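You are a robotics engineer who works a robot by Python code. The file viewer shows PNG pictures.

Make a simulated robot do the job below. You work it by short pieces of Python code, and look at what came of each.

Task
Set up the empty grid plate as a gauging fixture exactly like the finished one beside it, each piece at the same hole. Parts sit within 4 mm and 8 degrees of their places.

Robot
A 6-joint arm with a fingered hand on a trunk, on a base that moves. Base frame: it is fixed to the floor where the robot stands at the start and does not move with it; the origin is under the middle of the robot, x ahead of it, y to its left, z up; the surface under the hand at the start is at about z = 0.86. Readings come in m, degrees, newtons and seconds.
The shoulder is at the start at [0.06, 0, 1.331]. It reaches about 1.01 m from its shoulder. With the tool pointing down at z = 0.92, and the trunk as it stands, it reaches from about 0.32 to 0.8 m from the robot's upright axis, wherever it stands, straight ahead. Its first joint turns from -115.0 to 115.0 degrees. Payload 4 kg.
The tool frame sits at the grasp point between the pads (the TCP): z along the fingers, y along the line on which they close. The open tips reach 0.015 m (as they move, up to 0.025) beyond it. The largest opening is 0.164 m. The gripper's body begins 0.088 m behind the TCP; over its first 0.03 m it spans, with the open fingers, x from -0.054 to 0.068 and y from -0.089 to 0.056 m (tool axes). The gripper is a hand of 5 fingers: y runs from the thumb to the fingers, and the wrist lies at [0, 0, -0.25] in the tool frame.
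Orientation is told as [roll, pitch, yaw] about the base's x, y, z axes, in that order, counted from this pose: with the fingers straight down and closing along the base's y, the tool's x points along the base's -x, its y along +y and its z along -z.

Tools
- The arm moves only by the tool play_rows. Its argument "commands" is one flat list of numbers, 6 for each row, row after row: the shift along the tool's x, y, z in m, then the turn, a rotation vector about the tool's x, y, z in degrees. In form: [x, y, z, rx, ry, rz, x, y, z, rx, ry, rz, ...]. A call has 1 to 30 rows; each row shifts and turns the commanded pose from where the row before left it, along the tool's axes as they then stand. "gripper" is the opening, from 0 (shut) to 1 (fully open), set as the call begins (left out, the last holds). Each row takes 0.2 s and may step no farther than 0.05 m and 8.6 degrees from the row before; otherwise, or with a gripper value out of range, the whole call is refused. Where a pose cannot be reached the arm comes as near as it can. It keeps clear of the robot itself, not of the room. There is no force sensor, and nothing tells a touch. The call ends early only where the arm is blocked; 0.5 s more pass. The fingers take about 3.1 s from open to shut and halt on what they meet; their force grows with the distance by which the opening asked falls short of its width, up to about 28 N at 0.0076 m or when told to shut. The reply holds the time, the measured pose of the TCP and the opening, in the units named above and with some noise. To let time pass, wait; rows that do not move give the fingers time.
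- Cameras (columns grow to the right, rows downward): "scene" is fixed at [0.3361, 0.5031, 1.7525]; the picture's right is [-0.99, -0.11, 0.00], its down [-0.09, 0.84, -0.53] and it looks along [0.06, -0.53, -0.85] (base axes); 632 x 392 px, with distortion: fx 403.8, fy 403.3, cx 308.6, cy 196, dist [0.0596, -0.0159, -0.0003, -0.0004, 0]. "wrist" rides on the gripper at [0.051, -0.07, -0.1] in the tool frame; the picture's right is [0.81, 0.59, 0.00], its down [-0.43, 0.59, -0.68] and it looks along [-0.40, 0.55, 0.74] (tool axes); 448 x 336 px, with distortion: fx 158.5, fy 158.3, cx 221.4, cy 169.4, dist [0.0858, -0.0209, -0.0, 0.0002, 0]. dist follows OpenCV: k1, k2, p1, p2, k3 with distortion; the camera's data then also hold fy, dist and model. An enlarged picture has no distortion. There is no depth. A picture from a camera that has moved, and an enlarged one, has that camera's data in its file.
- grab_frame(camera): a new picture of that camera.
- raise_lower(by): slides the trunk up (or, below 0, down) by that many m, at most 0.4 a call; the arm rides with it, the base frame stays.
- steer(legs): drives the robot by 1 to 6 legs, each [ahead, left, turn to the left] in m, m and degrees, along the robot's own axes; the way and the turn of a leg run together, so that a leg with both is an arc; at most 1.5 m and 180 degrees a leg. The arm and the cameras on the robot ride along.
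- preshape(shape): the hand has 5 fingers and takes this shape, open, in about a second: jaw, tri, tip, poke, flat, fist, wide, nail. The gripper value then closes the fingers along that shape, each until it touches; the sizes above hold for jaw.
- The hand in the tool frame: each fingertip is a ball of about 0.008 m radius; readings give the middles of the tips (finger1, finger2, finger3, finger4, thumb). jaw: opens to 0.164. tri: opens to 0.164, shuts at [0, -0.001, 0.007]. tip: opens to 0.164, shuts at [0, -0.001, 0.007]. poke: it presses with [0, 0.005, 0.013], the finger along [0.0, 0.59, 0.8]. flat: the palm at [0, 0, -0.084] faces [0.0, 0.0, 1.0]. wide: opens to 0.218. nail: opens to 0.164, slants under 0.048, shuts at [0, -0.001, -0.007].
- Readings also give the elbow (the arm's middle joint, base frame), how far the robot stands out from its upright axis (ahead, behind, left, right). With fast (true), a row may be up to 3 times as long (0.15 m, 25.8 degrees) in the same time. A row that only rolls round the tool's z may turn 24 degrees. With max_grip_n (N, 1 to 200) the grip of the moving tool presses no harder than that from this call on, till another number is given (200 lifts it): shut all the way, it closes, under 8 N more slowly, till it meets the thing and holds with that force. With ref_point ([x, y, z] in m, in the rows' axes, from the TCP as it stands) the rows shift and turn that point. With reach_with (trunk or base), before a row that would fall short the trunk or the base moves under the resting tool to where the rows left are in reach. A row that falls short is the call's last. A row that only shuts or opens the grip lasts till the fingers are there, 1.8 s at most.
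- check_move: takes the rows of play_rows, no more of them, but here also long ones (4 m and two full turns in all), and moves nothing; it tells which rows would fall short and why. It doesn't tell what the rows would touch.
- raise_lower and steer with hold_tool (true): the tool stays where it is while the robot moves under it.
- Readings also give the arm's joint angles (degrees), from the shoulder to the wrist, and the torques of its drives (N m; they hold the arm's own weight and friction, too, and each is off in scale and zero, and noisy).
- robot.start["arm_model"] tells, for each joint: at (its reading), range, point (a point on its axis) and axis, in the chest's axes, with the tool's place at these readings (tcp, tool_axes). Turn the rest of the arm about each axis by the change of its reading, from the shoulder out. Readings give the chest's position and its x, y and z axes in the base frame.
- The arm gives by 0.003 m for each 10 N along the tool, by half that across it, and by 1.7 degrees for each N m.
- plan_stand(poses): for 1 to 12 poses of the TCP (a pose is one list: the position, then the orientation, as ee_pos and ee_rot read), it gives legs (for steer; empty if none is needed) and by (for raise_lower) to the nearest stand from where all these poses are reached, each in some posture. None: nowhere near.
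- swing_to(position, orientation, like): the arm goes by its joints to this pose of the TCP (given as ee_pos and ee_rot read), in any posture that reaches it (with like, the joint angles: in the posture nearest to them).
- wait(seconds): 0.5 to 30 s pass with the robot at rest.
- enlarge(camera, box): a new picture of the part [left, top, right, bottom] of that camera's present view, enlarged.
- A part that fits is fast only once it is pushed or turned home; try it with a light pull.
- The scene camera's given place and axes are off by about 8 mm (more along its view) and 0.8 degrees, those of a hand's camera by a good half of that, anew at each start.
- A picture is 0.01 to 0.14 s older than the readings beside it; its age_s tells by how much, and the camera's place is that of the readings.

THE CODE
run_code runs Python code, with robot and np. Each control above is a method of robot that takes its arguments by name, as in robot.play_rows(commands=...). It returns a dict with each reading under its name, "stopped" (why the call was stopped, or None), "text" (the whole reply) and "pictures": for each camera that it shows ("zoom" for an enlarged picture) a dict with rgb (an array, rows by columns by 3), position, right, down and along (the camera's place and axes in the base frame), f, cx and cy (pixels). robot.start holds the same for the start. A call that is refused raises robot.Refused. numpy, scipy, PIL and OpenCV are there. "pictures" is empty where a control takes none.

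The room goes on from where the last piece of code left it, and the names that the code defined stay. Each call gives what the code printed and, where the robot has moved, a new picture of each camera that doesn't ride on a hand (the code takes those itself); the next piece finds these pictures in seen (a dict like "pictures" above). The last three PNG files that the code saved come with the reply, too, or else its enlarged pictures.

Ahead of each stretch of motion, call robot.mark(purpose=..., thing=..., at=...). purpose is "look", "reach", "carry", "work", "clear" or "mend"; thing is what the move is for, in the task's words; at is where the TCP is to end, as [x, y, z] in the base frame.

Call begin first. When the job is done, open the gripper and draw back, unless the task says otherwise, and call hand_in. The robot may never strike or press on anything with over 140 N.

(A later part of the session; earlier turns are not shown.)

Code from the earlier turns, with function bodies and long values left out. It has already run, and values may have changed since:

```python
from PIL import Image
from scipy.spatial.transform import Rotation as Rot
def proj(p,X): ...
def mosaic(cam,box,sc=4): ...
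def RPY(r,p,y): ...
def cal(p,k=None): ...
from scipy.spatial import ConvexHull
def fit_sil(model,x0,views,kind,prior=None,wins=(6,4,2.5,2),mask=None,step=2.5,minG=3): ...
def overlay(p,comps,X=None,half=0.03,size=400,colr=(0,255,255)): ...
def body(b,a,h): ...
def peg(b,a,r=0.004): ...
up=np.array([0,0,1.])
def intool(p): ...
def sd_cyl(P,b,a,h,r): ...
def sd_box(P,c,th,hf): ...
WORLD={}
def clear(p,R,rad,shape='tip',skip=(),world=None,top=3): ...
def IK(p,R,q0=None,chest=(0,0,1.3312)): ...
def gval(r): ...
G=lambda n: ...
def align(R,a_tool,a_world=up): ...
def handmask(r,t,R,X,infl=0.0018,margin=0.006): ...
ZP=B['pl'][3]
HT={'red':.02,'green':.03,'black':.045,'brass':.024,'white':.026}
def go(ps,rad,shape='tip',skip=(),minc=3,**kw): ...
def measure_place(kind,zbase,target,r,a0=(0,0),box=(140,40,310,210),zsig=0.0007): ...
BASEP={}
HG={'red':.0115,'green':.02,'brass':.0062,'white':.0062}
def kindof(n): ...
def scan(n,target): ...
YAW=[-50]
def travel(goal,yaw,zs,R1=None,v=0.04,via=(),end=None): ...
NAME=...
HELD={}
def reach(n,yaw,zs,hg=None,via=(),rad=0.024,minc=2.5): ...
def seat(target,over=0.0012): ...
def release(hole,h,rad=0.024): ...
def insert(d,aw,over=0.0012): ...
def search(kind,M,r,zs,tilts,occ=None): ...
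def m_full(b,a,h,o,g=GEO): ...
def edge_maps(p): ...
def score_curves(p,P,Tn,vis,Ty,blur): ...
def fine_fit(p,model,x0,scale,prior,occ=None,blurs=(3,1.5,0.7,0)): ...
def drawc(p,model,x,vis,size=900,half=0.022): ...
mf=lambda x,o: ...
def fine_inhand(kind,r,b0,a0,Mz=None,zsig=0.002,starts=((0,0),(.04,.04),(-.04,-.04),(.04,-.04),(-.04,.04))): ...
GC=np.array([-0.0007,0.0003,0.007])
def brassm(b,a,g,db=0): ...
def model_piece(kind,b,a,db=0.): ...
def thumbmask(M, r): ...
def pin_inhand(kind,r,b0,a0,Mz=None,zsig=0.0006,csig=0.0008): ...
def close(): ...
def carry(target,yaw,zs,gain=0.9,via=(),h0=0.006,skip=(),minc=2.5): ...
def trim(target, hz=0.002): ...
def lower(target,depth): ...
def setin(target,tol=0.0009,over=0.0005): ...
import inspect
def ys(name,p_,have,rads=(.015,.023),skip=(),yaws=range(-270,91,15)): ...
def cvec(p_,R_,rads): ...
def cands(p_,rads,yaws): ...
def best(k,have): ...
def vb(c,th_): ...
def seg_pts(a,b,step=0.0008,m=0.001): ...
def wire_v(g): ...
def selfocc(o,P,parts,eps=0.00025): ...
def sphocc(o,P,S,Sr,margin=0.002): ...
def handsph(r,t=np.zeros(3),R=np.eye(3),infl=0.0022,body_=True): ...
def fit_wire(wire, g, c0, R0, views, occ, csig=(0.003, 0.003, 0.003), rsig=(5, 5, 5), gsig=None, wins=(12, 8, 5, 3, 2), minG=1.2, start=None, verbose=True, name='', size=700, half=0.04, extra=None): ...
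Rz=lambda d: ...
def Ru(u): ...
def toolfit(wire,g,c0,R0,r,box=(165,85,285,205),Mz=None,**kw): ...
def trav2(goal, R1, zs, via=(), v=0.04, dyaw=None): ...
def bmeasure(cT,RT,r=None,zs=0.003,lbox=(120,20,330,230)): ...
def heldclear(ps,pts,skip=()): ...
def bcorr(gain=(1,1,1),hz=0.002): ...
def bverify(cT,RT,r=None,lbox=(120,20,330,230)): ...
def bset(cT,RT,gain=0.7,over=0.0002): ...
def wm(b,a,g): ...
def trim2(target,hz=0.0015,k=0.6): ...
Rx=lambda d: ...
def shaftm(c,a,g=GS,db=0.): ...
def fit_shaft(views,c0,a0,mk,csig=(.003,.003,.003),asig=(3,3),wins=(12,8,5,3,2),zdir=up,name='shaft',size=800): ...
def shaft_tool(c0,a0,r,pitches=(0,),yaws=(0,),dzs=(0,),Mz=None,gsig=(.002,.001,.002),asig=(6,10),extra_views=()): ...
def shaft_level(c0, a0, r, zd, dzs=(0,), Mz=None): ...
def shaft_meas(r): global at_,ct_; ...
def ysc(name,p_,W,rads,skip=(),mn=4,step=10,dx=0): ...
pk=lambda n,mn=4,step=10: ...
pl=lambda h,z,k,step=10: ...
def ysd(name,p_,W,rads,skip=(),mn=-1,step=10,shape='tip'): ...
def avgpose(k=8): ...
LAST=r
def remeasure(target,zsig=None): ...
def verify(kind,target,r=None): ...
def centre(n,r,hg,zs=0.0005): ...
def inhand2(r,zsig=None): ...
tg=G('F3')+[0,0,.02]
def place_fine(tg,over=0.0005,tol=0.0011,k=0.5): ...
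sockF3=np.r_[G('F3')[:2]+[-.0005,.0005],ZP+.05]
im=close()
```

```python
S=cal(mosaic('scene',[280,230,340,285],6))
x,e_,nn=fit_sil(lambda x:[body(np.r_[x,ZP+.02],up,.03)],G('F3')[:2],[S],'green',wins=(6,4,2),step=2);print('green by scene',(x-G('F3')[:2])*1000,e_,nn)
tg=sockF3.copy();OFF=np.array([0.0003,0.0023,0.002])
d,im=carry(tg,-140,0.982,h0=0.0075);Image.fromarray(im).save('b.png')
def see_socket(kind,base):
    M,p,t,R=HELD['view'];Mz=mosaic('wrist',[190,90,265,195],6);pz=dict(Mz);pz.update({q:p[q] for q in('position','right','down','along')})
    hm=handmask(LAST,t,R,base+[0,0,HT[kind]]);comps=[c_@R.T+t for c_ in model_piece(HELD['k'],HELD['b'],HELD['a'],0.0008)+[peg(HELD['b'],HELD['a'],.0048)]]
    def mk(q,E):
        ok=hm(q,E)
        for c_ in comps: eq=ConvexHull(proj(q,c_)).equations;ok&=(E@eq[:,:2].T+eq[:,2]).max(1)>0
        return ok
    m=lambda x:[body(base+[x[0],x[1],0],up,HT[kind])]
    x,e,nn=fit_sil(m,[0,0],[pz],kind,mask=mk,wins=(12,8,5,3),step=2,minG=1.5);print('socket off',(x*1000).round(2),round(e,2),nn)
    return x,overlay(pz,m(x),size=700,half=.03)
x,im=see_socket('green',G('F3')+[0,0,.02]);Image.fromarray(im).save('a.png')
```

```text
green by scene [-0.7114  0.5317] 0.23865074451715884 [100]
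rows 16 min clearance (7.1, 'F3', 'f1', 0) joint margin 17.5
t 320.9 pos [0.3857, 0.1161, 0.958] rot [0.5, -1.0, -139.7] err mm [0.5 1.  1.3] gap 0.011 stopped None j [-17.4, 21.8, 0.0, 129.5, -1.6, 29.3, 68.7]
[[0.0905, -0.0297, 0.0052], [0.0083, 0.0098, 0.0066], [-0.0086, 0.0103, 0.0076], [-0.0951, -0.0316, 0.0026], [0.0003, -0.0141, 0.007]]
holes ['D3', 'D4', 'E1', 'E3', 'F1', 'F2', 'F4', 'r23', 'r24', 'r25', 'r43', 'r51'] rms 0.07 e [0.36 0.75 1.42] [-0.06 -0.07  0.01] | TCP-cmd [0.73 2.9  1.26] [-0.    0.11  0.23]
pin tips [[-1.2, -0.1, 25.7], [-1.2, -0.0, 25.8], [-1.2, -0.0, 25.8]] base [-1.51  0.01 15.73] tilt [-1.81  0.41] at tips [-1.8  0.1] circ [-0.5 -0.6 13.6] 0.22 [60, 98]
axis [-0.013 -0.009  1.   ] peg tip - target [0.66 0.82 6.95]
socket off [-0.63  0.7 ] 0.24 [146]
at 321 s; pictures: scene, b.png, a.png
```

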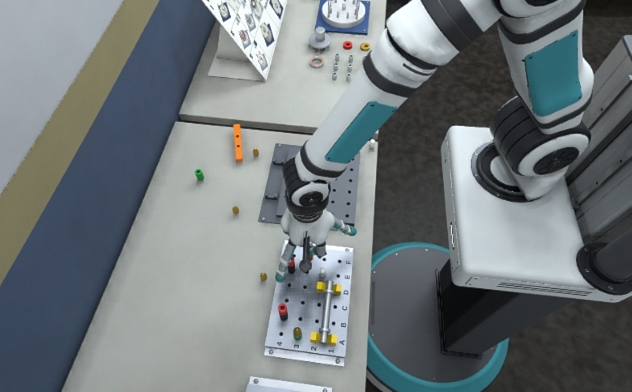

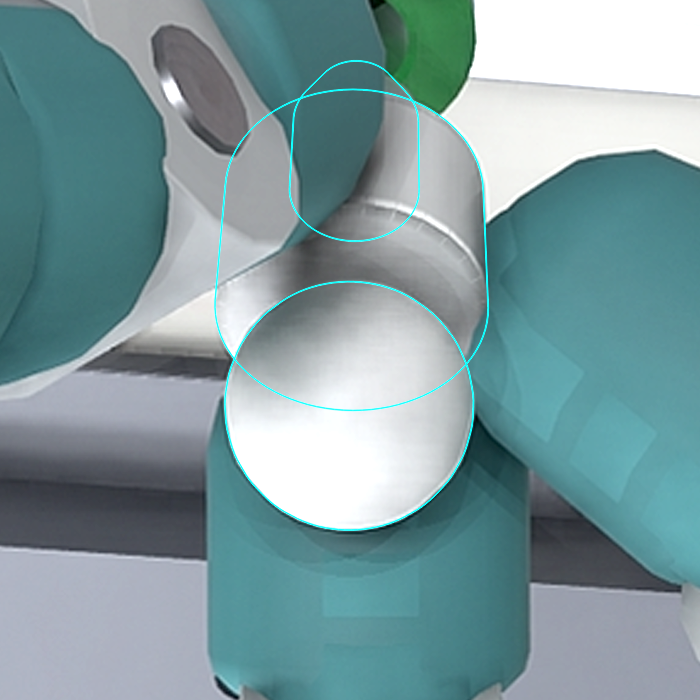

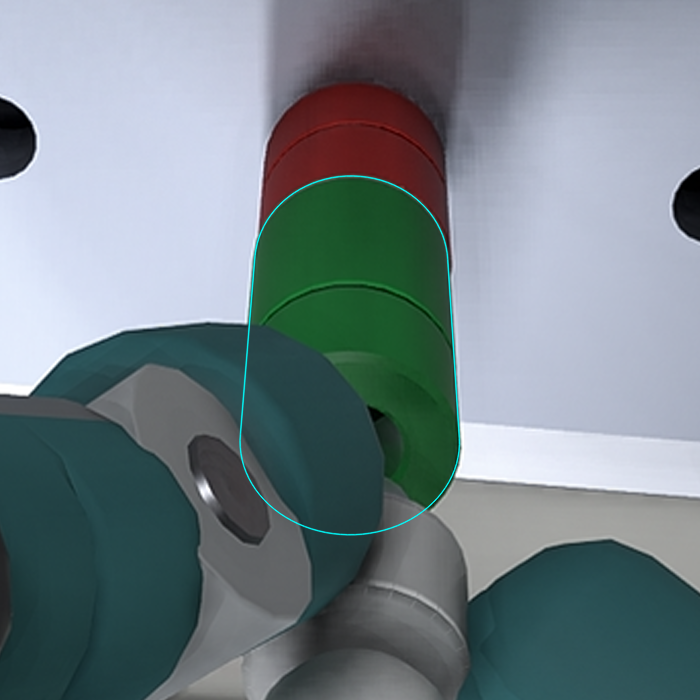

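```python
ok,im=place_fine(tg,over=0.0003);print(ok);Image.fromarray(im).save('b.png')
if ok:
    release('F3',.076,rad=0.0225)
    b,a,im=verify('white',tg);Image.fromarray(im).save('a.png')
```

```text
t 321.6 pos [0.3857, 0.116, 0.9525] rot [0.5, -1.0, -139.7] err mm [0.9 1.4 0.8] gap 0.011 stopped None j [-17.3, 22.4, 0.0, 129.6, -1.6, 28.6, 68.6]
holes ['D3', 'D4', 'E1', 'E3', 'F1', 'F2', 'F4', 'r24', 'r25', 'r43'] rms 0.06 e [ 0.36  1.22 -0.24] [-0.1  -0.08  0.01] | TCP-cmd [0.82 2.62 1.64] [0.01 0.09 0.24]
pin tips [[-1.1, -0.1, 25.7], [-1.1, -0.1, 25.6], [-1.1, -0.1, 25.6]] base [-1.46 -0.05 15.66] tilt [-1.86  0.48] at tips [-1.7  0. ] circ [-0.5 -0.6 13.6] 0.24 [54, 98]
axis [-0.013 -0.011  1.   ] peg tip - target [0.32 0.12 2.43]
t 322.7 pos [0.3836, 0.1151, 0.9475] rot [0.5, -1.0, -139.7] err mm [-1.   0.6  3.2] gap 0.011 stopped None j [-17.3, 23.2, 0.0, 129.8, -1.6, 27.8, 68.7]
[[0.0905, -0.0297, 0.0052], [0.0083, 0.0098, 0.0066], [-0.0086, 0.0103, 0.0076], [-0.0951, -0.0316, 0.0026], [0.0003, -0.0141, 0.007]] [-0.47, -14.93, -0.09, -6.94, 0.02, 0.05, -0.09]
holes ['D3', 'D4', 'E1', 'E3', 'F1', 'F2', 'F4', 'r22', 'r24', 'r25', 'r43', 'r50'] rms 0.08 e [-0.78  0.06  0.54] [-0.18 -0.09 -0.01] | TCP-cmd [-0.37  2.22  3.34] [-0.06  0.19  0.24]
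pin tips [[-1.0, -0.2, 25.4], [-1.0, -0.2, 25.5], [-1.0, -0.2, 25.5]] base [-1.31 -0.15 15.41] tilt [-1.99  0.25] at tips [-1.6 -0.1] circ [-0.5 -0.6 13.6] 0.22 [54, 98]
axis [-0.015 -0.008  1.   ] peg tip - target [-1.05 -0.23 -3.04]
t 323.6 pos [0.3853, 0.116, 0.9395] rot [0.5, -0.9, -139.7] err mm [0.7 1.5 2.5] gap 0.011 stopped None j [-17.4, 24.5, 0.0, 129.4, -1.7, 26.7, 68.7]
[[0.0905, -0.0297, 0.0052], [0.0083, 0.0098, 0.0066], [-0.0086, 0.0103, 0.0076], [-0.0951, -0.0316, 0.0026], [0.0003, -0.0141, 0.007]] [-0.46, -13.99, -0.01, -5.74, 0.1, -0.01, -0.07]
holes ['D3', 'D4', 'E1', 'E3', 'F1', 'F2', 'F4', 'r23', 'r24', 'r25', 'r43'] rms 0.08 e [-0.65  0.48 -0.57] [-0.11 -0.01  0.  ] | TCP-cmd [1.05 2.85 3.2 ] [0.01 0.09 0.25]
pin tips [[-1.2, -0.6, 24.4], [-1.2, -0.5, 24.4], [-1.2, -0.6, 24.4]] base [-1.32 -0.46 14.36] tilt [-0.91  0.55] at tips [-1.4 -0.4] circ [-0.5 -0.6 13.6] 0.22 [55, 97]
axis [ 0.001 -0.001  1.   ] peg tip - target [ 0.04  0.59 -9.41]
True
t 325.2 pos [0.3846, 0.1147, 0.9392] rot [0.5, -1.0, -139.7] err mm [0.  0.2 2.2] gap 0.0272 stopped None j [-17.3, 24.6, 0.0, 129.4, -1.7, 26.6, 68.7]
[[0.1124, -0.0369, -0.0103], [0.013, 0.0181, 0.0074], [-0.0135, 0.0186, 0.0067], [-0.1122, -0.0364, -0.0099], [0.0003, -0.0229, 0.0068]]
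VERIFY white base-target [-0.07  0.01 -0.17] tilt [-0.  -0.5] 0.06 [143, 96]
at 325 s; pictures: scene, b.png, a.png
```

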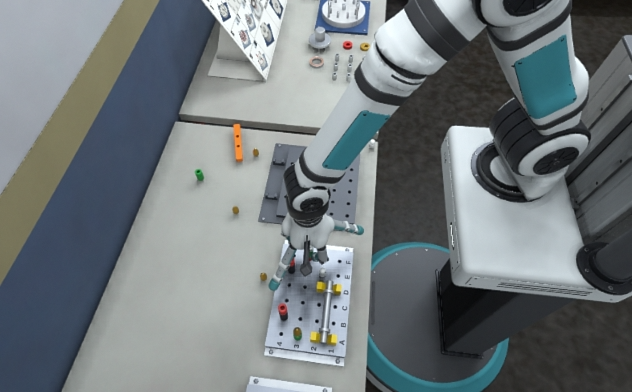

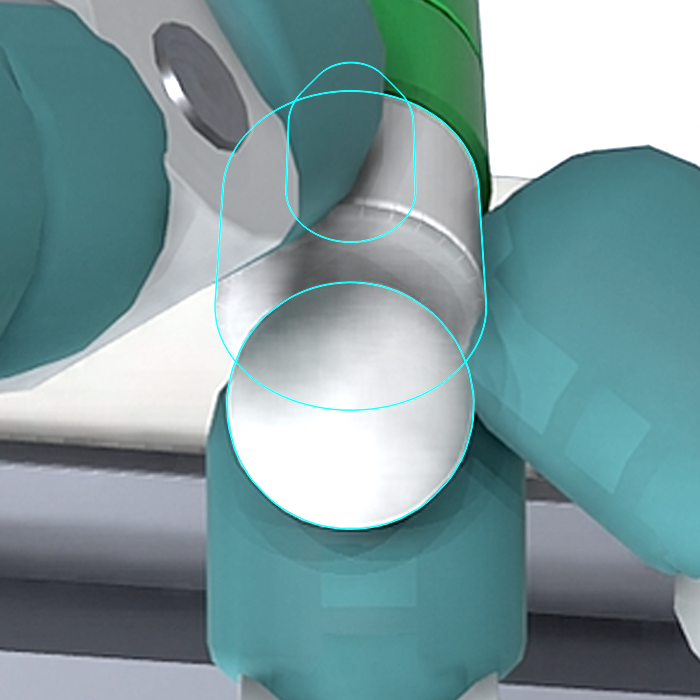

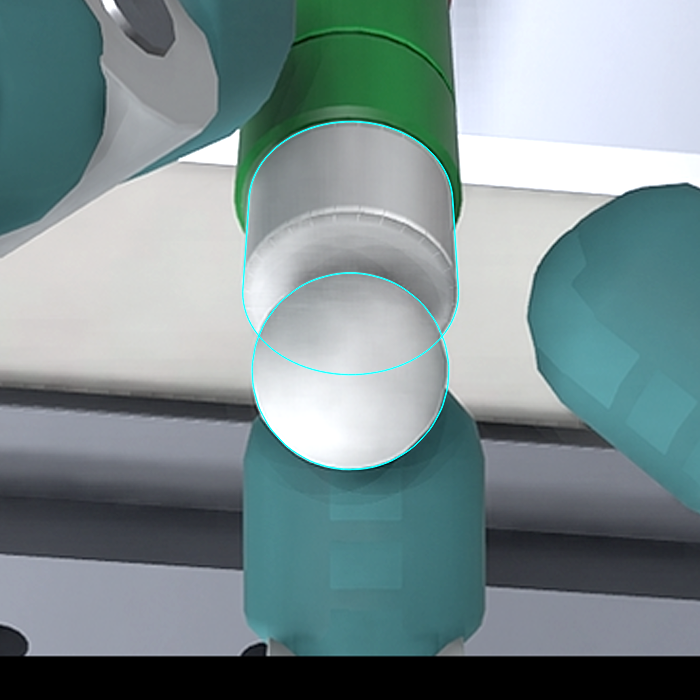

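```python
HG['green']=0.02;OFF=np.array([0.0,0.0015,0.0015])
print(IK(BASEP['green3']+[0,0,.027],RPY(0,0,-160)))
e,im=reach('green3',-160,0.985)
e,im=centre('green3',LAST,HG['green'],zs=0.001);Image.fromarray(im).save('b.png')
```

```text
(array([ 7.1, 65.8,  0. , 58.4,  0. , 55.9, 62.9]), 25.1, 0.0)
rows 20 min clearance (6.2, 'green3', 'f3', 17) joint margin 17.5
t 329.7 pos [0.6997, -0.0861, 0.8964] rot [0.2, 0.1, -159.8] err mm [ 1.8 -0.2  1.7] gap 0.0298 stopped None j [7.3, 65.1, 0.0, 59.4, -0.1, 55.2, 62.6]
no holes; from readings
green seen at [-1.52  1.11 -0.  ] tilt [-0.22  0.03] bias -0.01 0.19 [164]
to centre [-1.05  1.25  1.17]
holes ['r50'] rms 0.01 e [ 0.12 -0.46  0.28] [-0.04  0.02  0.05] | TCP-cmd [-0.49  0.67  0.42] [-0.13 -0.05  0.49]
green seen at [-1.52  0.15 -0.22] bias 0.04 0.07 [247] to centre [-1.05  1.    0.86] TCP-cmd [-0.5  0.7  0.4]
at 330 s; pictures: scene, b.png
```

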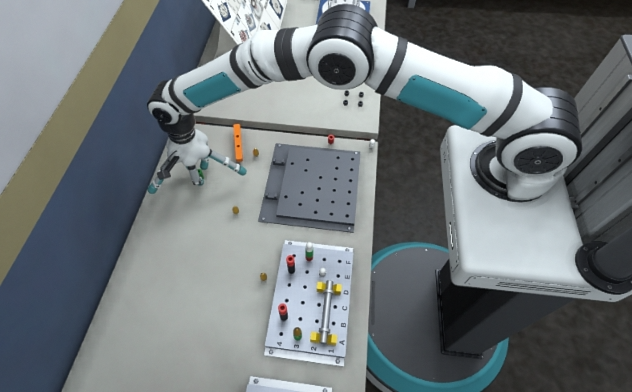

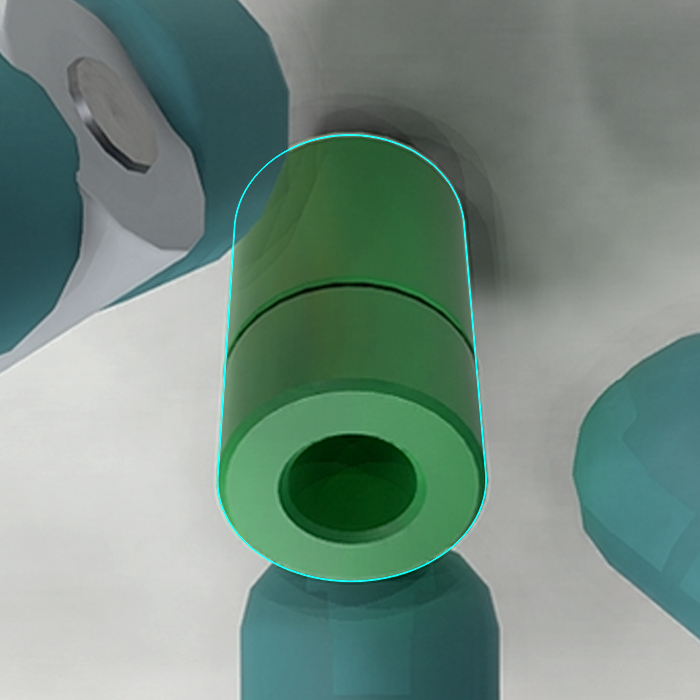

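```python
def carry(target,yaw,zs,gain=0.9,via=(),h0=0.007,skip=(),minc=2.5,own=()):
    a=HELD['a']*[gain,gain,1];a/=np.linalg.norm(a)
    Rp=align(RPY(0,0,yaw),a);tip=HELD['b']-HELD['a']*.01;hov=target+[0,0,h0]-Rp@tip
    ps=travel(hov-OFF,yaw,zs,R1=Rp,via=via)
    pts=np.array([HELD['b']+HELD['a']*s for s in(-.001,.005,.015)]);out=[]
    for i,(p_,R_) in enumerate(ps):
        for n,o in WORLD.items():
            if n not in('table','rflange','plate','pflange')+tuple(own): out.append((round(float(((sd_cyl if o[0]=='cyl' else sd_box)(pts@R_.T+p_+OFF,*o[1:])).min())*1000-9,1),n,i))
    print('held clearance',sorted(out)[:2]);assert min(out)[0]>2
    robot.mark(purpose='carry',thing=NAME[HELD['k']],at=[float(v) for v in hov-[0,0,h0+.01]])
    r=go(ps,0.015,'tip',skip=['table','rflange']+list(skip),minc=minc);YAW[0]=yaw;print(r['fingertips'])
    return remeasure(target)
im=close();Image.fromarray(im).save('a.png')
assert np.degrees(np.arccos(-HELD['a'][2]))<7
OFF=np.array([-0.0003,0.0025,0.0015])
tg=G('F1');d,im=carry(tg,-161,0.985,via=[(0.38,0.03)]);Image.fromarray(im).save('b.png')
```

```text
t 330.9 pos [0.6978, -0.0844, 0.8958] rot [0.2, 0.1, -159.8] err mm [1.2 0.2 0.2] gap 0.015 stopped None j [7.1, 64.6, 0.0, 60.2, -0.1, 55.0, 62.7]
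[[0.1056, -0.0343, -0.0035], [0.0091, 0.012, 0.0059], [-0.0089, 0.0123, 0.0063], [-0.108, -0.0354, -0.0071], [-0.0001, -0.0151, 0.0062]]
fine [np.float64(0.597), np.float64(0.597), np.float64(0.597), np.float64(0.597)] base [-0.32  0.03 26.35] tilt [ 1.04 -1.11] at tips [ 0.  -0.3] circ [-0.1  0.  15.1]
held clearance [(34.1, 'E2', 20), (34.1, 'E2', 21)]
rows 23 min clearance (20.9, 'E4', 'f1', 21) joint margin 4.7
t 335.7 pos [0.3141, 0.1146, 0.9204] rot [-0.7, 0.8, -161.0] err mm [ 0.9 -0.4  2.1] gap 0.015 stopped None j [-19.9, 21.3, 0.0, 141.6, 2.8, 16.2, 88.3]
[[0.089, -0.0297, 0.0047], [0.0091, 0.012, 0.0059], [-0.0089, 0.0123, 0.0063], [-0.0893, -0.0293, 0.0048], [-0.0001, -0.0137, 0.0053]]
holes ['D3', 'E1', 'E3', 'F2', 'r13', 'r14', 'r15', 'r22', 'r23', 'r24'] rms 0.08 e [0.71 0.33 0.63] [-0.04  0.09 -0.03] | TCP-cmd [1.24 1.79 2.13] [-0.32  0.06  0.01]
fine [np.float64(0.674), np.float64(0.674), np.float64(0.674), np.float64(0.674)] base [ 0.06 -0.05 26.14] tilt [ 1.1  -1.29] at tips [ 0.4 -0.5] circ [-0.1  0.8 14.5]
axis [0.002 0.011 1.   ] peg tip - target [ 1.83 -0.77  7.85]
at 336 s; pictures: scene, a.png, b.png
```

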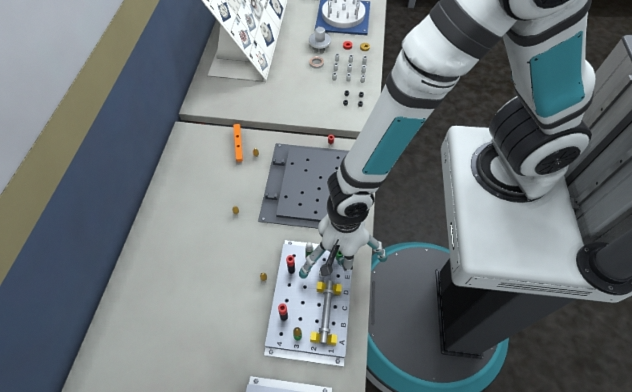

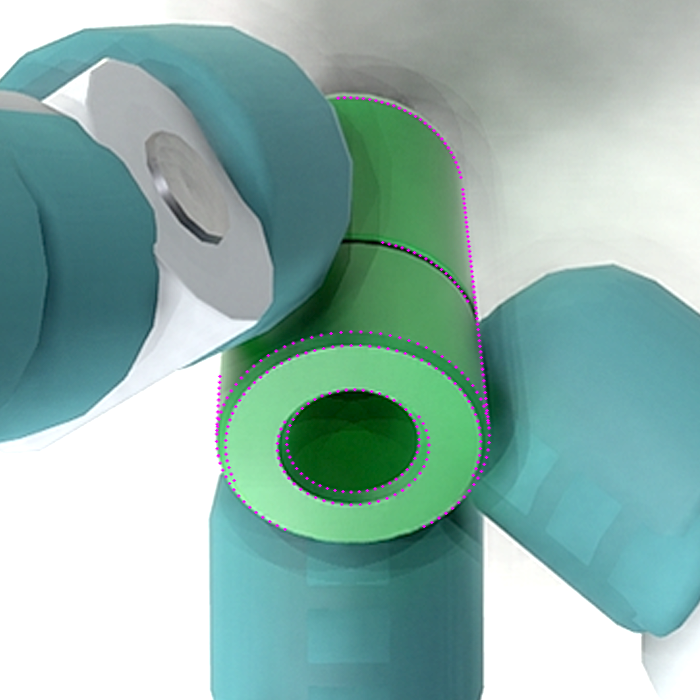

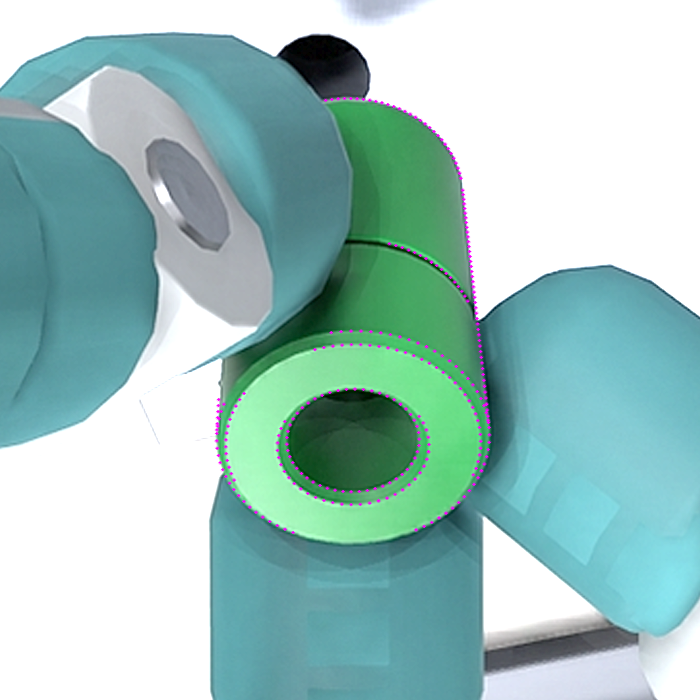

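```python
OFF=np.array([0.0003,0.0024,0.002])
ok,im=place_fine(tg,over=0.0003);print(ok);Image.fromarray(im).save('b.png')
if ok:
    release('F1',.03,rad=0.0225)
    b,a,im=verify('green',tg);Image.fromarray(im).save('a.png')
```

```text
t 336.4 pos [0.3127, 0.1157, 0.9155] rot [-0.7, 0.8, -161.0] err mm [0.8 0.2 2.8] gap 0.015 stopped None j [-20.0, 22.2, 0.0, 141.7, 3.0, 15.2, 88.2]
holes ['D3', 'E1', 'E3', 'F2', 'r13', 'r14', 'r15', 'r23'] rms 0.09 e [ 0.83  1.03 -0.82] [-0.12  0.12 -0.11] | TCP-cmd [1.09 1.55 2.52] [-0.3   0.1   0.05]
fine [np.float64(0.657), np.float64(0.656), np.float64(0.657), np.float64(0.657)] base [ 0.09 -0.11 26.13] tilt [ 1.03 -1.18] at tips [ 0.4 -0.5] circ [-0.1  0.8 14.5]
axis [0.002 0.009 1.   ] peg tip - target [ 0.32 -0.43  2.6 ]
t 337.6 pos [0.3116, 0.1153, 0.9073] rot [-0.7, 0.8, -161.0] err mm [-0.1 -0.5  2.2] gap 0.015 stopped None j [-20.1, 23.6, 0.0, 141.4, 3.2, 14.0, 88.0]
[[0.089, -0.0297, 0.0047], [0.0091, 0.012, 0.0059], [-0.0089, 0.0123, 0.0063], [-0.0893, -0.0293, 0.0048], [-0.0001, -0.0137, 0.0053]] [-0.47, -13.59, 0.43, -4.27, 0.01, -0.03, -0.01]
holes ['D3', 'E1', 'E3', 'F2', 'r14', 'r15', 'r23'] rms 0.05 e [0.51 0.78 0.79] [-0.05  0.14 -0.05] | TCP-cmd [1.2  1.71 2.89] [-0.29  0.04  0.04]
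fine [np.float64(0.616), np.float64(0.616), np.float64(0.616), np.float64(0.616)] base [-0.17  0.28 26.31] tilt [ 1.41 -1.64] at tips [ 0.3 -0.3] circ [-0.1  0.8 14.5]
axis [0.005 0.018 1.   ] peg tip - target [ 0.08 -0.52 -4.82]
t 338.3 pos [0.3118, 0.1178, 0.9022] rot [-0.7, 0.9, -161.0] err mm [0.1 2.  2.6] gap 0.0149 stopped None j [-20.3, 24.7, 0.0, 141.3, 3.4, 13.1, 88.0]
[[0.089, -0.0297, 0.0047], [0.0091, 0.012, 0.0059], [-0.0075, 0.0117, 0.0062], [-0.0893, -0.0293, 0.0048], [-0.0001, -0.0137, 0.0053]] [-0.38, -13.71, 0.43, -3.48, 0.08, 0.22, -0.11]
holes ['D3', 'E1', 'E3', 'F2', 'r12', 'r13', 'r14', 'r15', 'r22', 'r23', 'r24'] rms 0.06 e [ 0.82 -0.13 -0.57] [-0.03  0.06 -0.04] | TCP-cmd [0.37 2.32 2.72] [-0.29  0.05  0.02]
fine [np.float64(0.582), np.float64(0.582), np.float64(0.582), np.float64(0.582)] base [ 0.19  0.39 25.78] tilt [ 0.7  -1.37] at tips [ 0.4 -0.1] circ [ 1.   0.4 14.1]
axis [-0.005  0.01   1.   ] peg tip - target [-0.28  0.18 -9.94]
True
t 340.0 pos [0.3114, 0.1179, 0.9017] rot [-0.8, 0.8, -160.9] err mm [-0.3  2.1  2.1] gap 0.0292 stopped None j [-20.3, 24.8, 0.0, 141.3, 3.5, 13.0, 87.9]
[[0.1123, -0.0348, -0.0098], [0.0128, 0.0177, 0.0072], [-0.0128, 0.0182, 0.0057], [-0.1092, -0.0363, -0.0071], [-0.0001, -0.0222, 0.0059]]
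VERIFY green base-target [-0.19  0.6   0.71] tilt [0.1 0.3] 0.65 365
at 340 s; pictures: scene, b.png, a.png
```

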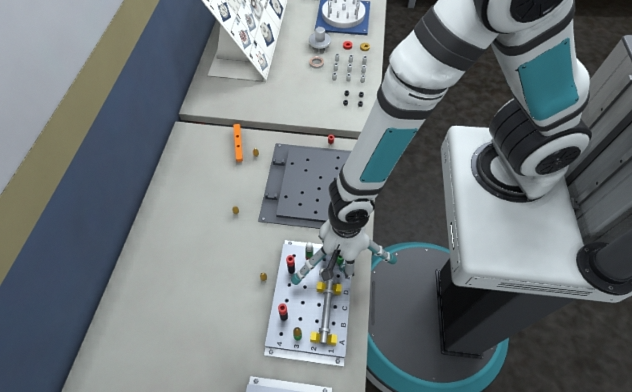

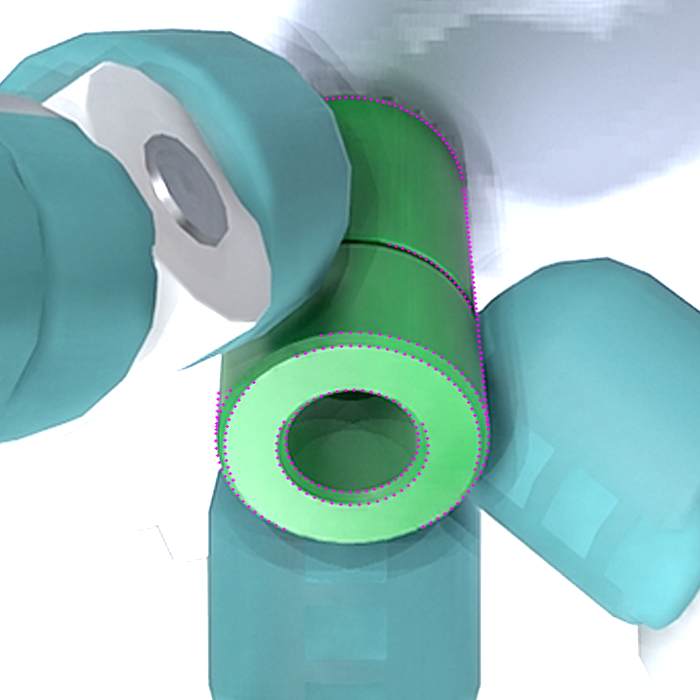

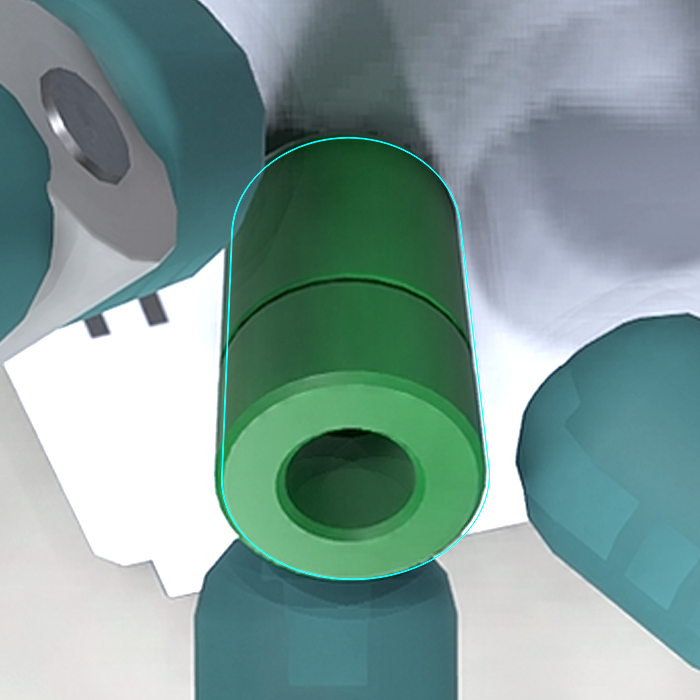

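```python
for y in(-110,-105,-100,-95,-90,-85,35,40,45,50,55):
    Rg=RPY(0,0,y);gp=BASEP['brass4']+[0,0,.0083]-Rg@GC
    print(y,clear(gp,Rg,.0225,'tiplight',skip=['brass4','table'],top=3),clear(gp,Rg,.014,'tip',skip=['brass4','table'],top=2))
```

```text
-110 [(1.3, 'plate', 'f4'), (11.1, 'pflange', 'f4'), (17.9, 'E4', 'f4')] [(-3.9, 'plate', 'f4'), (6.1, 'pflange', 'f4')]
-105 [(3.6, 'plate', 'f4'), (11.1, 'pflange', 'f4'), (17.9, 'E4', 'th')] [(-3.9, 'plate', 'f4'), (6.1, 'pflange', 'f4')]
-100 [(4.7, 'plate', 'th'), (11.1, 'pflange', 'f4'), (13.4, 'E4', 'th')] [(-3.8, 'plate', 'f4'), (6.1, 'pflange', 'f4')]
-95 [(4.5, 'plate', 'th'), (9.1, 'E4', 'th'), (11.1, 'pflange', 'f4')] [(-0.5, 'plate', 'f4'), (6.8, 'pflange', 'f4')]
-90 [(2.1, 'plate', 'f1'), (4.8, 'E4', 'th'), (10.6, 'B4', 'f1')] [(1.2, 'plate', 'f1'), (8.4, 'E4', 'th')]
-85 [(0.9, 'E4', 'th'), (1.1, 'plate', 'f1'), (2.2, 'B4', 'f1')] [(-3.8, 'plate', 'f1'), (2.2, 'B4', 'f1')]
35 [(2.2, 'plate', 'f1'), (11.1, 'pflange', 'f1'), (20.0, 'E4', 'f2')] [(-3.9, 'plate', 'f1'), (6.1, 'pflange', 'f1')]
40 [(4.9, 'plate', 'f2'), (11.1, 'pflange', 'f1'), (15.5, 'E4', 'f2')] [(-3.9, 'plate', 'f1'), (6.1, 'pflange', 'f1')]
45 [(4.6, 'plate', 'f2'), (11.1, 'E4', 'f2'), (11.1, 'pflange', 'f1')] [(-2.9, 'plate', 'f1'), (6.1, 'pflange', 'f1')]
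50 [(4.5, 'plate', 'f2'), (6.9, 'E4', 'f2'), (11.2, 'pflange', 'f1')] [(1.7, 'plate', 'f1'), (7.4, 'pflange', 'f1')]
55 [(2.8, 'E4', 'f2'), (4.5, 'plate', 'f2'), (12.0, 'pflange', 'f2')] [(6.8, 'E4', 'f2'), (8.9, 'plate', 'f1')]
at 340 s; pictures: none, as the robot has not moved
```

```python
Ry=lambda d:Rot.from_euler('y',d,degrees=True).as_matrix()
for ln in(3,4):
  for y in(-93,-91.5,-90):
    Rg=Ry(ln)@RPY(0,0,y);gp=BASEP['brass4']+[0,0,.0078]-Rg@GC;pp=G('F1')+[0,0,.0378]-Rg@GC
    print(ln,y,clear(gp,Rg,.0225,'tiplight',skip=['brass4'],top=3),clear(gp,Rg,.014,'tip',skip=['brass4','table'],top=2),clear(pp,Rg,.0225,'tip',skip=['F1'],top=2))
```

```text
3 -93 [(5.4, 'plate', 'th'), (8.4, 'E4', 'th'), (8.7, 'table', 'f2')] [(2.9, 'plate', 'f4'), (9.2, 'pflange', 'f4')] [(13.5, 'E2', 'f2'), (18.1, 'VD', 'f1')]
3 -91.5 [(4.6, 'plate', 'f1'), (7.2, 'E4', 'th'), (8.7, 'table', 'f2')] [(3.8, 'plate', 'f1'), (10.2, 'pflange', 'f4')] [(13.3, 'E2', 'f2'), (19.5, 'VD', 'f1')]
3 -90 [(3.4, 'plate', 'f1'), (6.0, 'E4', 'th'), (8.8, 'table', 'f2')] [(1.8, 'plate', 'f1'), (9.3, 'pflange', 'f1')] [(13.2, 'E2', 'f2'), (19.7, 'F3', 'f3')]
4 -93 [(5.9, 'plate', 'th'), (8.4, 'table', 'f2'), (8.8, 'E4', 'th')] [(3.2, 'plate', 'f4'), (9.7, 'pflange', 'f4')] [(13.1, 'E2', 'f2'), (18.3, 'VD', 'f1')]
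4 -91.5 [(5.1, 'plate', 'f1'), (7.6, 'E4', 'th'), (8.4, 'table', 'f2')] [(4.1, 'plate', 'f1'), (10.7, 'pflange', 'f4')] [(12.9, 'E2', 'f2'), (19.8, 'VD', 'f1')]
4 -90 [(3.9, 'plate', 'f1'), (6.5, 'E4', 'th'), (8.5, 'table', 'f2')] [(2.2, 'plate', 'f1'), (9.8, 'pflange', 'f1')] [(12.8, 'E2', 'f2'), (19.0, 'F3', 'f3')]
at 340 s; pictures: none, as the robot has not moved
```

```python
def reach2(n,Rg,yaw,zs,hg,via=(),rad=0.0225,minc=2.5,extra=0.):
    k=kindof(n);gp=BASEP[n]+[0,0,hg]-Rg@GC
    ps=travel(gp-OFF+[0,0,extra],yaw,zs,R1=Rg,via=via)
    robot.mark(purpose='reach',thing=NAME[k],at=[float(v) for v in gp])
    r=go(ps,rad,'tiplight',skip=['table'],minc=minc,gripper=gval(rad));YAW[0]=yaw
    return centre(n,r,hg)
OFF=np.array([0.0,0.002,0.0015])
e,im=reach2('brass4',Ry(3)@RPY(0,0,-92),-92,0.985,0.0078,extra=0.002);Image.fromarray(im).save('b.png')
```

```text
rows 19 min clearance (4.2, 'F1', 'f2', 0) joint margin 4.5
t 344.1 pos [0.4817, 0.1722, 0.8856] rot [-3.0, -0.3, -91.9] err mm [-1.8  0.2  1.1] gap 0.0292 stopped None j [-19.4, 43.2, 0.0, 105.3, 1.8, 34.3, 19.8]
holes ['C4', 'D3', 'D4', 'E3', 'r51'] rms 0.07 e [-0.33  0.76 -0.05] [-0.04  0.    0.04] | TCP-cmd [-1.24  2.08  1.81] [-0.07  0.08  0.14]
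brass seen at [0.01 0.25 0.05] bias 0.16 0.03 [162] to centre [ 1.25  0.18 -2.25] TCP-cmd [-1.2  2.1  1.8]
at 344 s; pictures: scene, b.png
```

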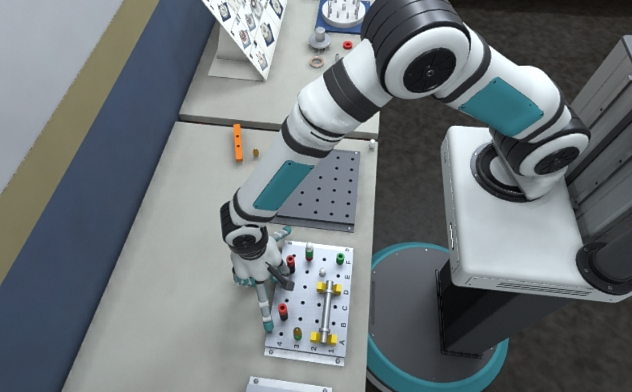

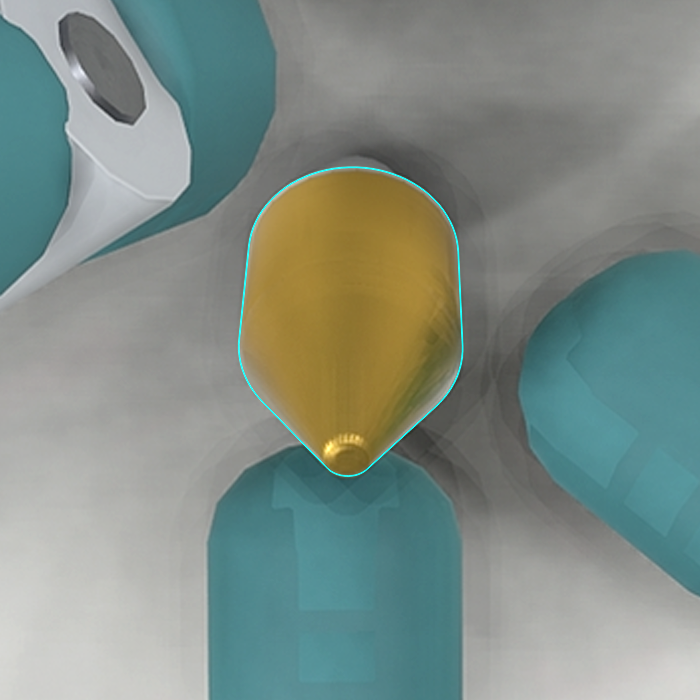

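```python
GB=[.00797,.0123,.0244,.00167,.0005]
im=close();Image.fromarray(im).save('a.png')
assert np.degrees(np.arccos(-HELD['a'][2]))<8
OFF=np.array([0.0003,0.0022,0.002])
tg=G('F1')+[-.0002,.0002,.03];d,im=carry(tg,-92,0.995,own=['F1']);Image.fromarray(im).save('b.png')
x,im=see_socket('green',G('F1'));Image.fromarray(im).save('c.png')
```

```text
t 344.6 pos [0.4857, 0.1729, 0.8836] rot [-3.0, -0.1, -91.8] err mm [0.6 0.7 1.3] gap 0.0292 stopped None j [-19.3, 43.7, 0.0, 104.8, 1.8, 34.3, 19.8]
t 346.5 pos [0.4852, 0.1728, 0.8835] rot [-3.0, -0.1, -91.8] err mm [0.1 0.6 1.2] gap 0.0132 stopped None j [-19.3, 43.7, 0.0, 104.9, 1.8, 34.2, 19.8]
[[0.0978, -0.0317, 0.0003], [0.0086, 0.0113, 0.0058], [-0.0078, 0.0105, 0.006], [-0.0974, -0.0322, 0.0017], [0.0001, -0.0145, 0.0059]]
pin tips [[-0.6, 0.2, 24.7], [-0.6, 0.2, 24.5], [-0.6, 0.2, 24.5]] base [-0.85 -0.11 14.71] tilt [-1.22 -1.66] at tips [-1.  -0.3] circ [ 1.  -0.5 14. ] 0.16 [139]
held clearance [(24.9, 'F3', 8), (30.7, 'F3', 9)]
rows 16 min clearance (9.9, 'plate', 'f4', 0) joint margin 6.6
t 350.0 pos [0.3118, 0.1159, 0.9385] rot [-1.8, -1.2, -91.8] err mm [-0.9 -0.4  3.5] gap 0.0131 stopped None j [-21.1, 18.9, 0.0, 140.3, -0.6, 22.8, 23.6]
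[[0.092, -0.0301, 0.0031], [0.0065, 0.011, 0.0057], [-0.0078, 0.0105, 0.006], [-0.0975, -0.0316, 0.0024], [0.0001, -0.0145, 0.0059]]
holes ['D3', 'E1', 'E3', 'r11', 'r35', 'r43'] rms 0.06 e [-0.03  0.82  0.45] [-0.04 -0.05 -0.03] | TCP-cmd [-1.53  2.12  3.11] [0.03 0.3  0.22]
pin tips [[-0.8, -0.3, 23.9], [-0.8, -0.2, 23.9], [-0.8, -0.3, 23.8]] base [-0.78 -0.57 13.87] tilt [ 0.03 -1.63] at tips [-0.8 -0.8] circ [-0.2 -0.9 13.6] 0.13 [136]
axis [0.003 0.019 1.   ] peg tip - target [-2.39 -0.19  8.97]
socket off [-0.42  0.39] 0.24 [146]
at 350 s; pictures: scene, a.png, b.png, c.png
```

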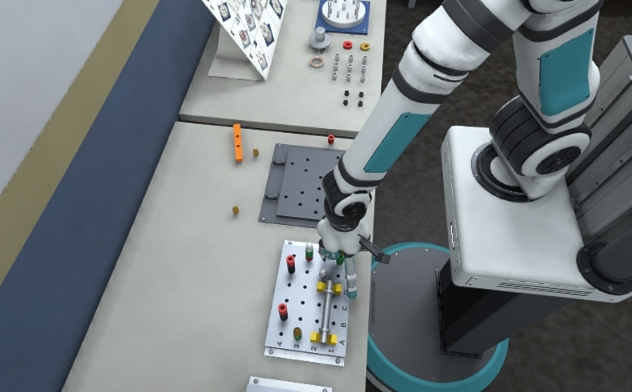

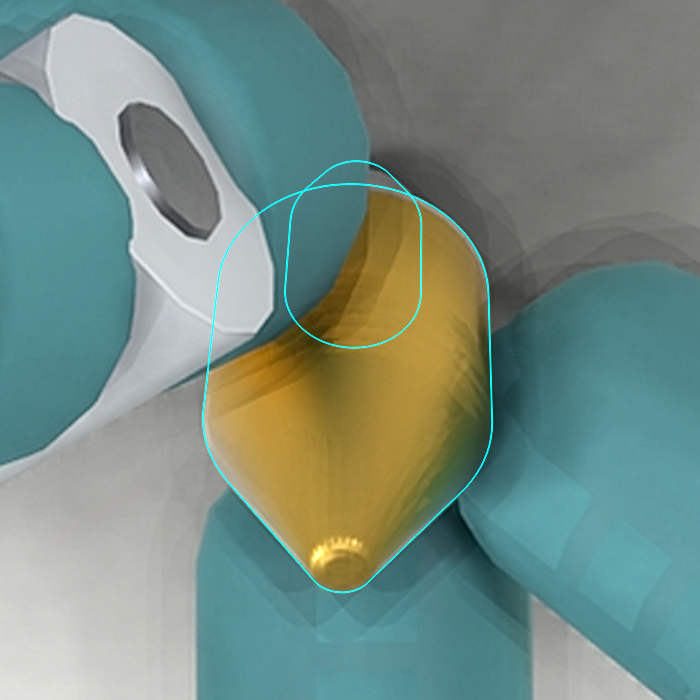

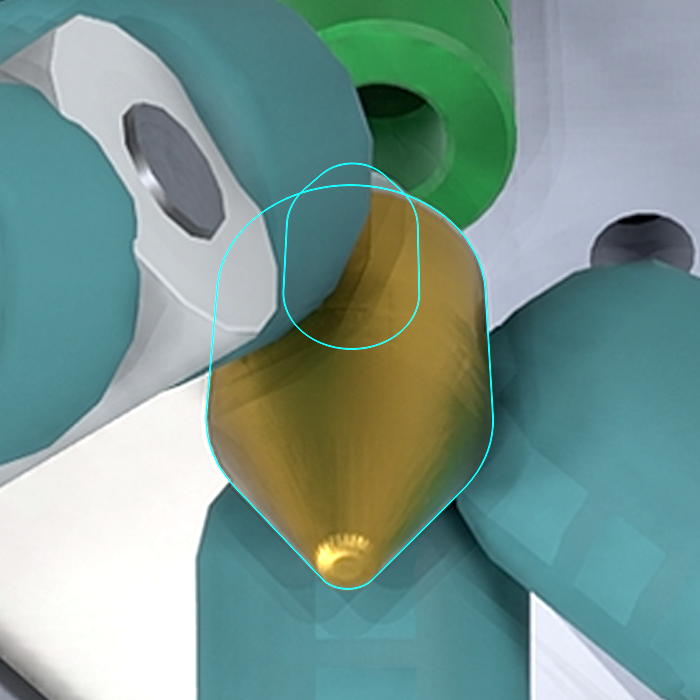

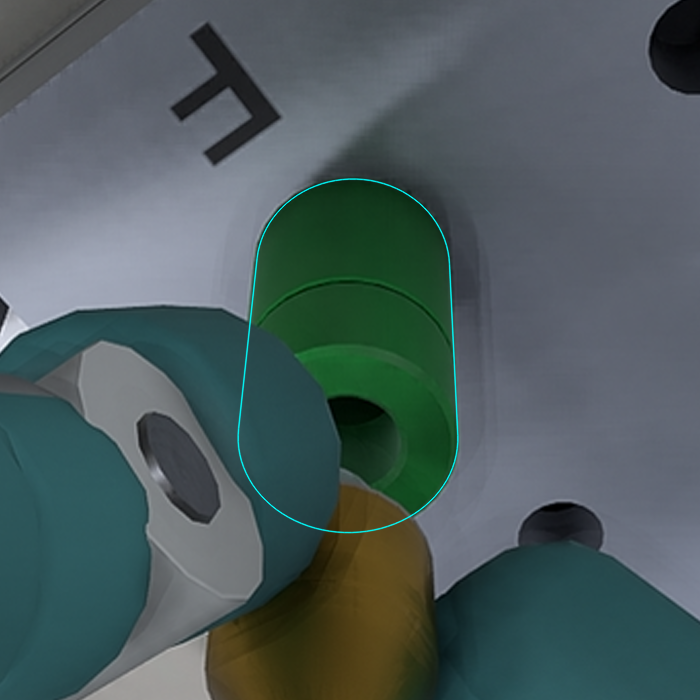

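```python
src=inspect.getsource(pin_inhand).replace("np.r_[(x[2]-b0[2])/zsig,","np.r_[np.full(100,(x[2]-b0[2])/zsig/10*(3 if zsig<0.001 else 1)),");exec(src)
ray_=HELD['b']-intool({'rgb':0,'f':1})['position'];ray_/=ray_[2];HELD['b']=HELD['b']+ray_*(0.0145-HELD['b'][2])
tg=G('F1')+[-.0003,.0003,.03];OFF=np.array([-0.0005,0.0022,0.0025]);d,im=remeasure(tg)
ok,im=place_fine(tg,over=0.0003);print(ok);Image.fromarray(im).save('b.png')
if ok:
    release('F1',.0545,rad=0.0225)
    b,a,im=verify('brass',tg);Image.fromarray(im).save('a.png')
```

```text
holes ['D3', 'E1', 'E3', 'r35', 'r43'] rms 0.06 e [-0.08  0.78  0.41] [-0.03 -0.07 -0.03] | TCP-cmd [-1.54  2.11  3.08] [0.05 0.28 0.22]
pin tips [[-1.0, 0.2, 24.5], [-1.0, 0.1, 24.5], [-1.1, 0.1, 24.5]] base [-1.07 -0.13 14.48] tilt [-0.11 -1.64] at tips [-1.1 -0.3] circ [-0.2 -0.9 13.6] 0.02 [137]
axis [0.003 0.016 1.   ] peg tip - target [-1.89 -0.59  8.32]
t 350.7 pos [0.314, 0.1177, 0.931] rot [-1.5, -1.0, -91.8] err mm [-0.1  0.9  2.2] gap 0.0131 stopped None j [-21.2, 20.2, 0.0, 140.0, -1.1, 21.5, 24.1]
holes ['D3', 'E1', 'E3', 'r10', 'r11', 'r35', 'r42'] rms 0.05 e [-0.13  1.25 -0.65] [-0.09  0.02 -0.09] | TCP-cmd [-0.84  2.32  2.78] [-0.01 -0.08  0.2 ]
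pin tips [[-1.0, 0.1, 24.4], [-1.0, 0.1, 24.4], [-1.0, 0.1, 24.4]] base [-1.03 -0.2  14.45] tilt [-0.16 -1.49] at tips [-1.1 -0.4] circ [-0.2 -0.9 13.6] 0.01 [138]
axis [-0.001  0.016  1.   ] peg tip - target [0.23 0.2  1.93]
t 352.2 pos [0.3143, 0.1175, 0.9252] rot [-1.5, -1.0, -91.8] err mm [0.4 0.8 3.3] gap 0.0131 stopped None j [-21.2, 21.5, 0.0, 139.7, -1.2, 20.4, 24.2]
[[0.092, -0.0301, 0.0031], [0.0065, 0.011, 0.0057], [-0.0078, 0.0105, 0.006], [-0.0975, -0.0316, 0.0024], [0.0001, -0.0145, 0.0059]] [-0.2, -13.17, 0.44, -4.97, 0.06, 0.28, -0.03]
holes ['D3', 'E1', 'E3', 'r11', 'r12', 'r35', 'r43', 'r51'] rms 0.07 e [0.05 0.98 1.08] [-0.07 -0.13 -0.03] | TCP-cmd [-0.2   2.86  2.73] [-0.02 -0.13  0.2 ]
pin tips [[-0.7, -0.3, 23.9], [-0.7, -0.4, 23.8], [-0.7, -0.5, 23.6]] base [-0.77 -0.58 13.87] tilt [-0.17 -1.52] at tips [-0.8 -0.8] circ [-0.2 -0.9 13.6] 0.03 [134]
axis [-0.002  0.017  1.   ] peg tip - target [ 0.39  0.88 -4.47]
t 353.3 pos [0.3155, 0.1163, 0.9195] rot [-1.5, -1.0, -91.8] err mm [ 1.6 -0.4  3.4] gap 0.0132 stopped None j [-21.1, 22.5, 0.0, 139.6, -1.2, 19.5, 24.2]
[[0.092, -0.0301, 0.0031], [0.0075, 0.0114, 0.0058], [-0.0078, 0.0105, 0.006], [-0.0996, -0.0316, 0.0004], [0.0001, -0.0145, 0.0059]] [-0.94, -13.12, 0.44, -4.88, 0.1, 0.09, -0.07]
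holes ['D3', 'E1', 'E3', 'r11', 'r12', 'r35', 'r42', 'r51'] rms 0.1 e [ 0.96  0.5  -1.09] [-0.06 -0.23  0.01] | TCP-cmd [0.02 1.96 3.12] [-0.03 -0.15  0.18]
pin tips [[-0.4, -0.3, 23.8], [-0.2, -0.5, 23.4], [-0.1, -0.7, 23.0]] base [-0.62 -0.46 13.77] tilt [-1.24 -0.69] at tips [-0.8 -0.5] circ [ 0.5 -0.6 13.9] 0.01 [148]
axis [ 0.011 -0.002  1.   ] peg tip - target [ 0.6   0.31 -9.82]
True
t 355.0 pos [0.3144, 0.1166, 0.9181] rot [-1.5, -1.0, -91.8] err mm [ 0.5 -0.1  2. ] gap 0.0289 stopped None j [-21.1, 22.7, 0.0, 139.6, -1.2, 19.4, 24.2]
[[0.1115, -0.0359, -0.0104], [0.0129, 0.0182, 0.0065], [-0.0131, 0.0181, 0.0058], [-0.1097, -0.0346, -0.008], [-0.0005, -0.0223, 0.0054]]
VERIFY brass base-target [0.03 0.63 1.2 ] tilt [ 0.2 -0.2] 0.01 [197]
at 355 s; pictures: scene, b.png, a.png
```

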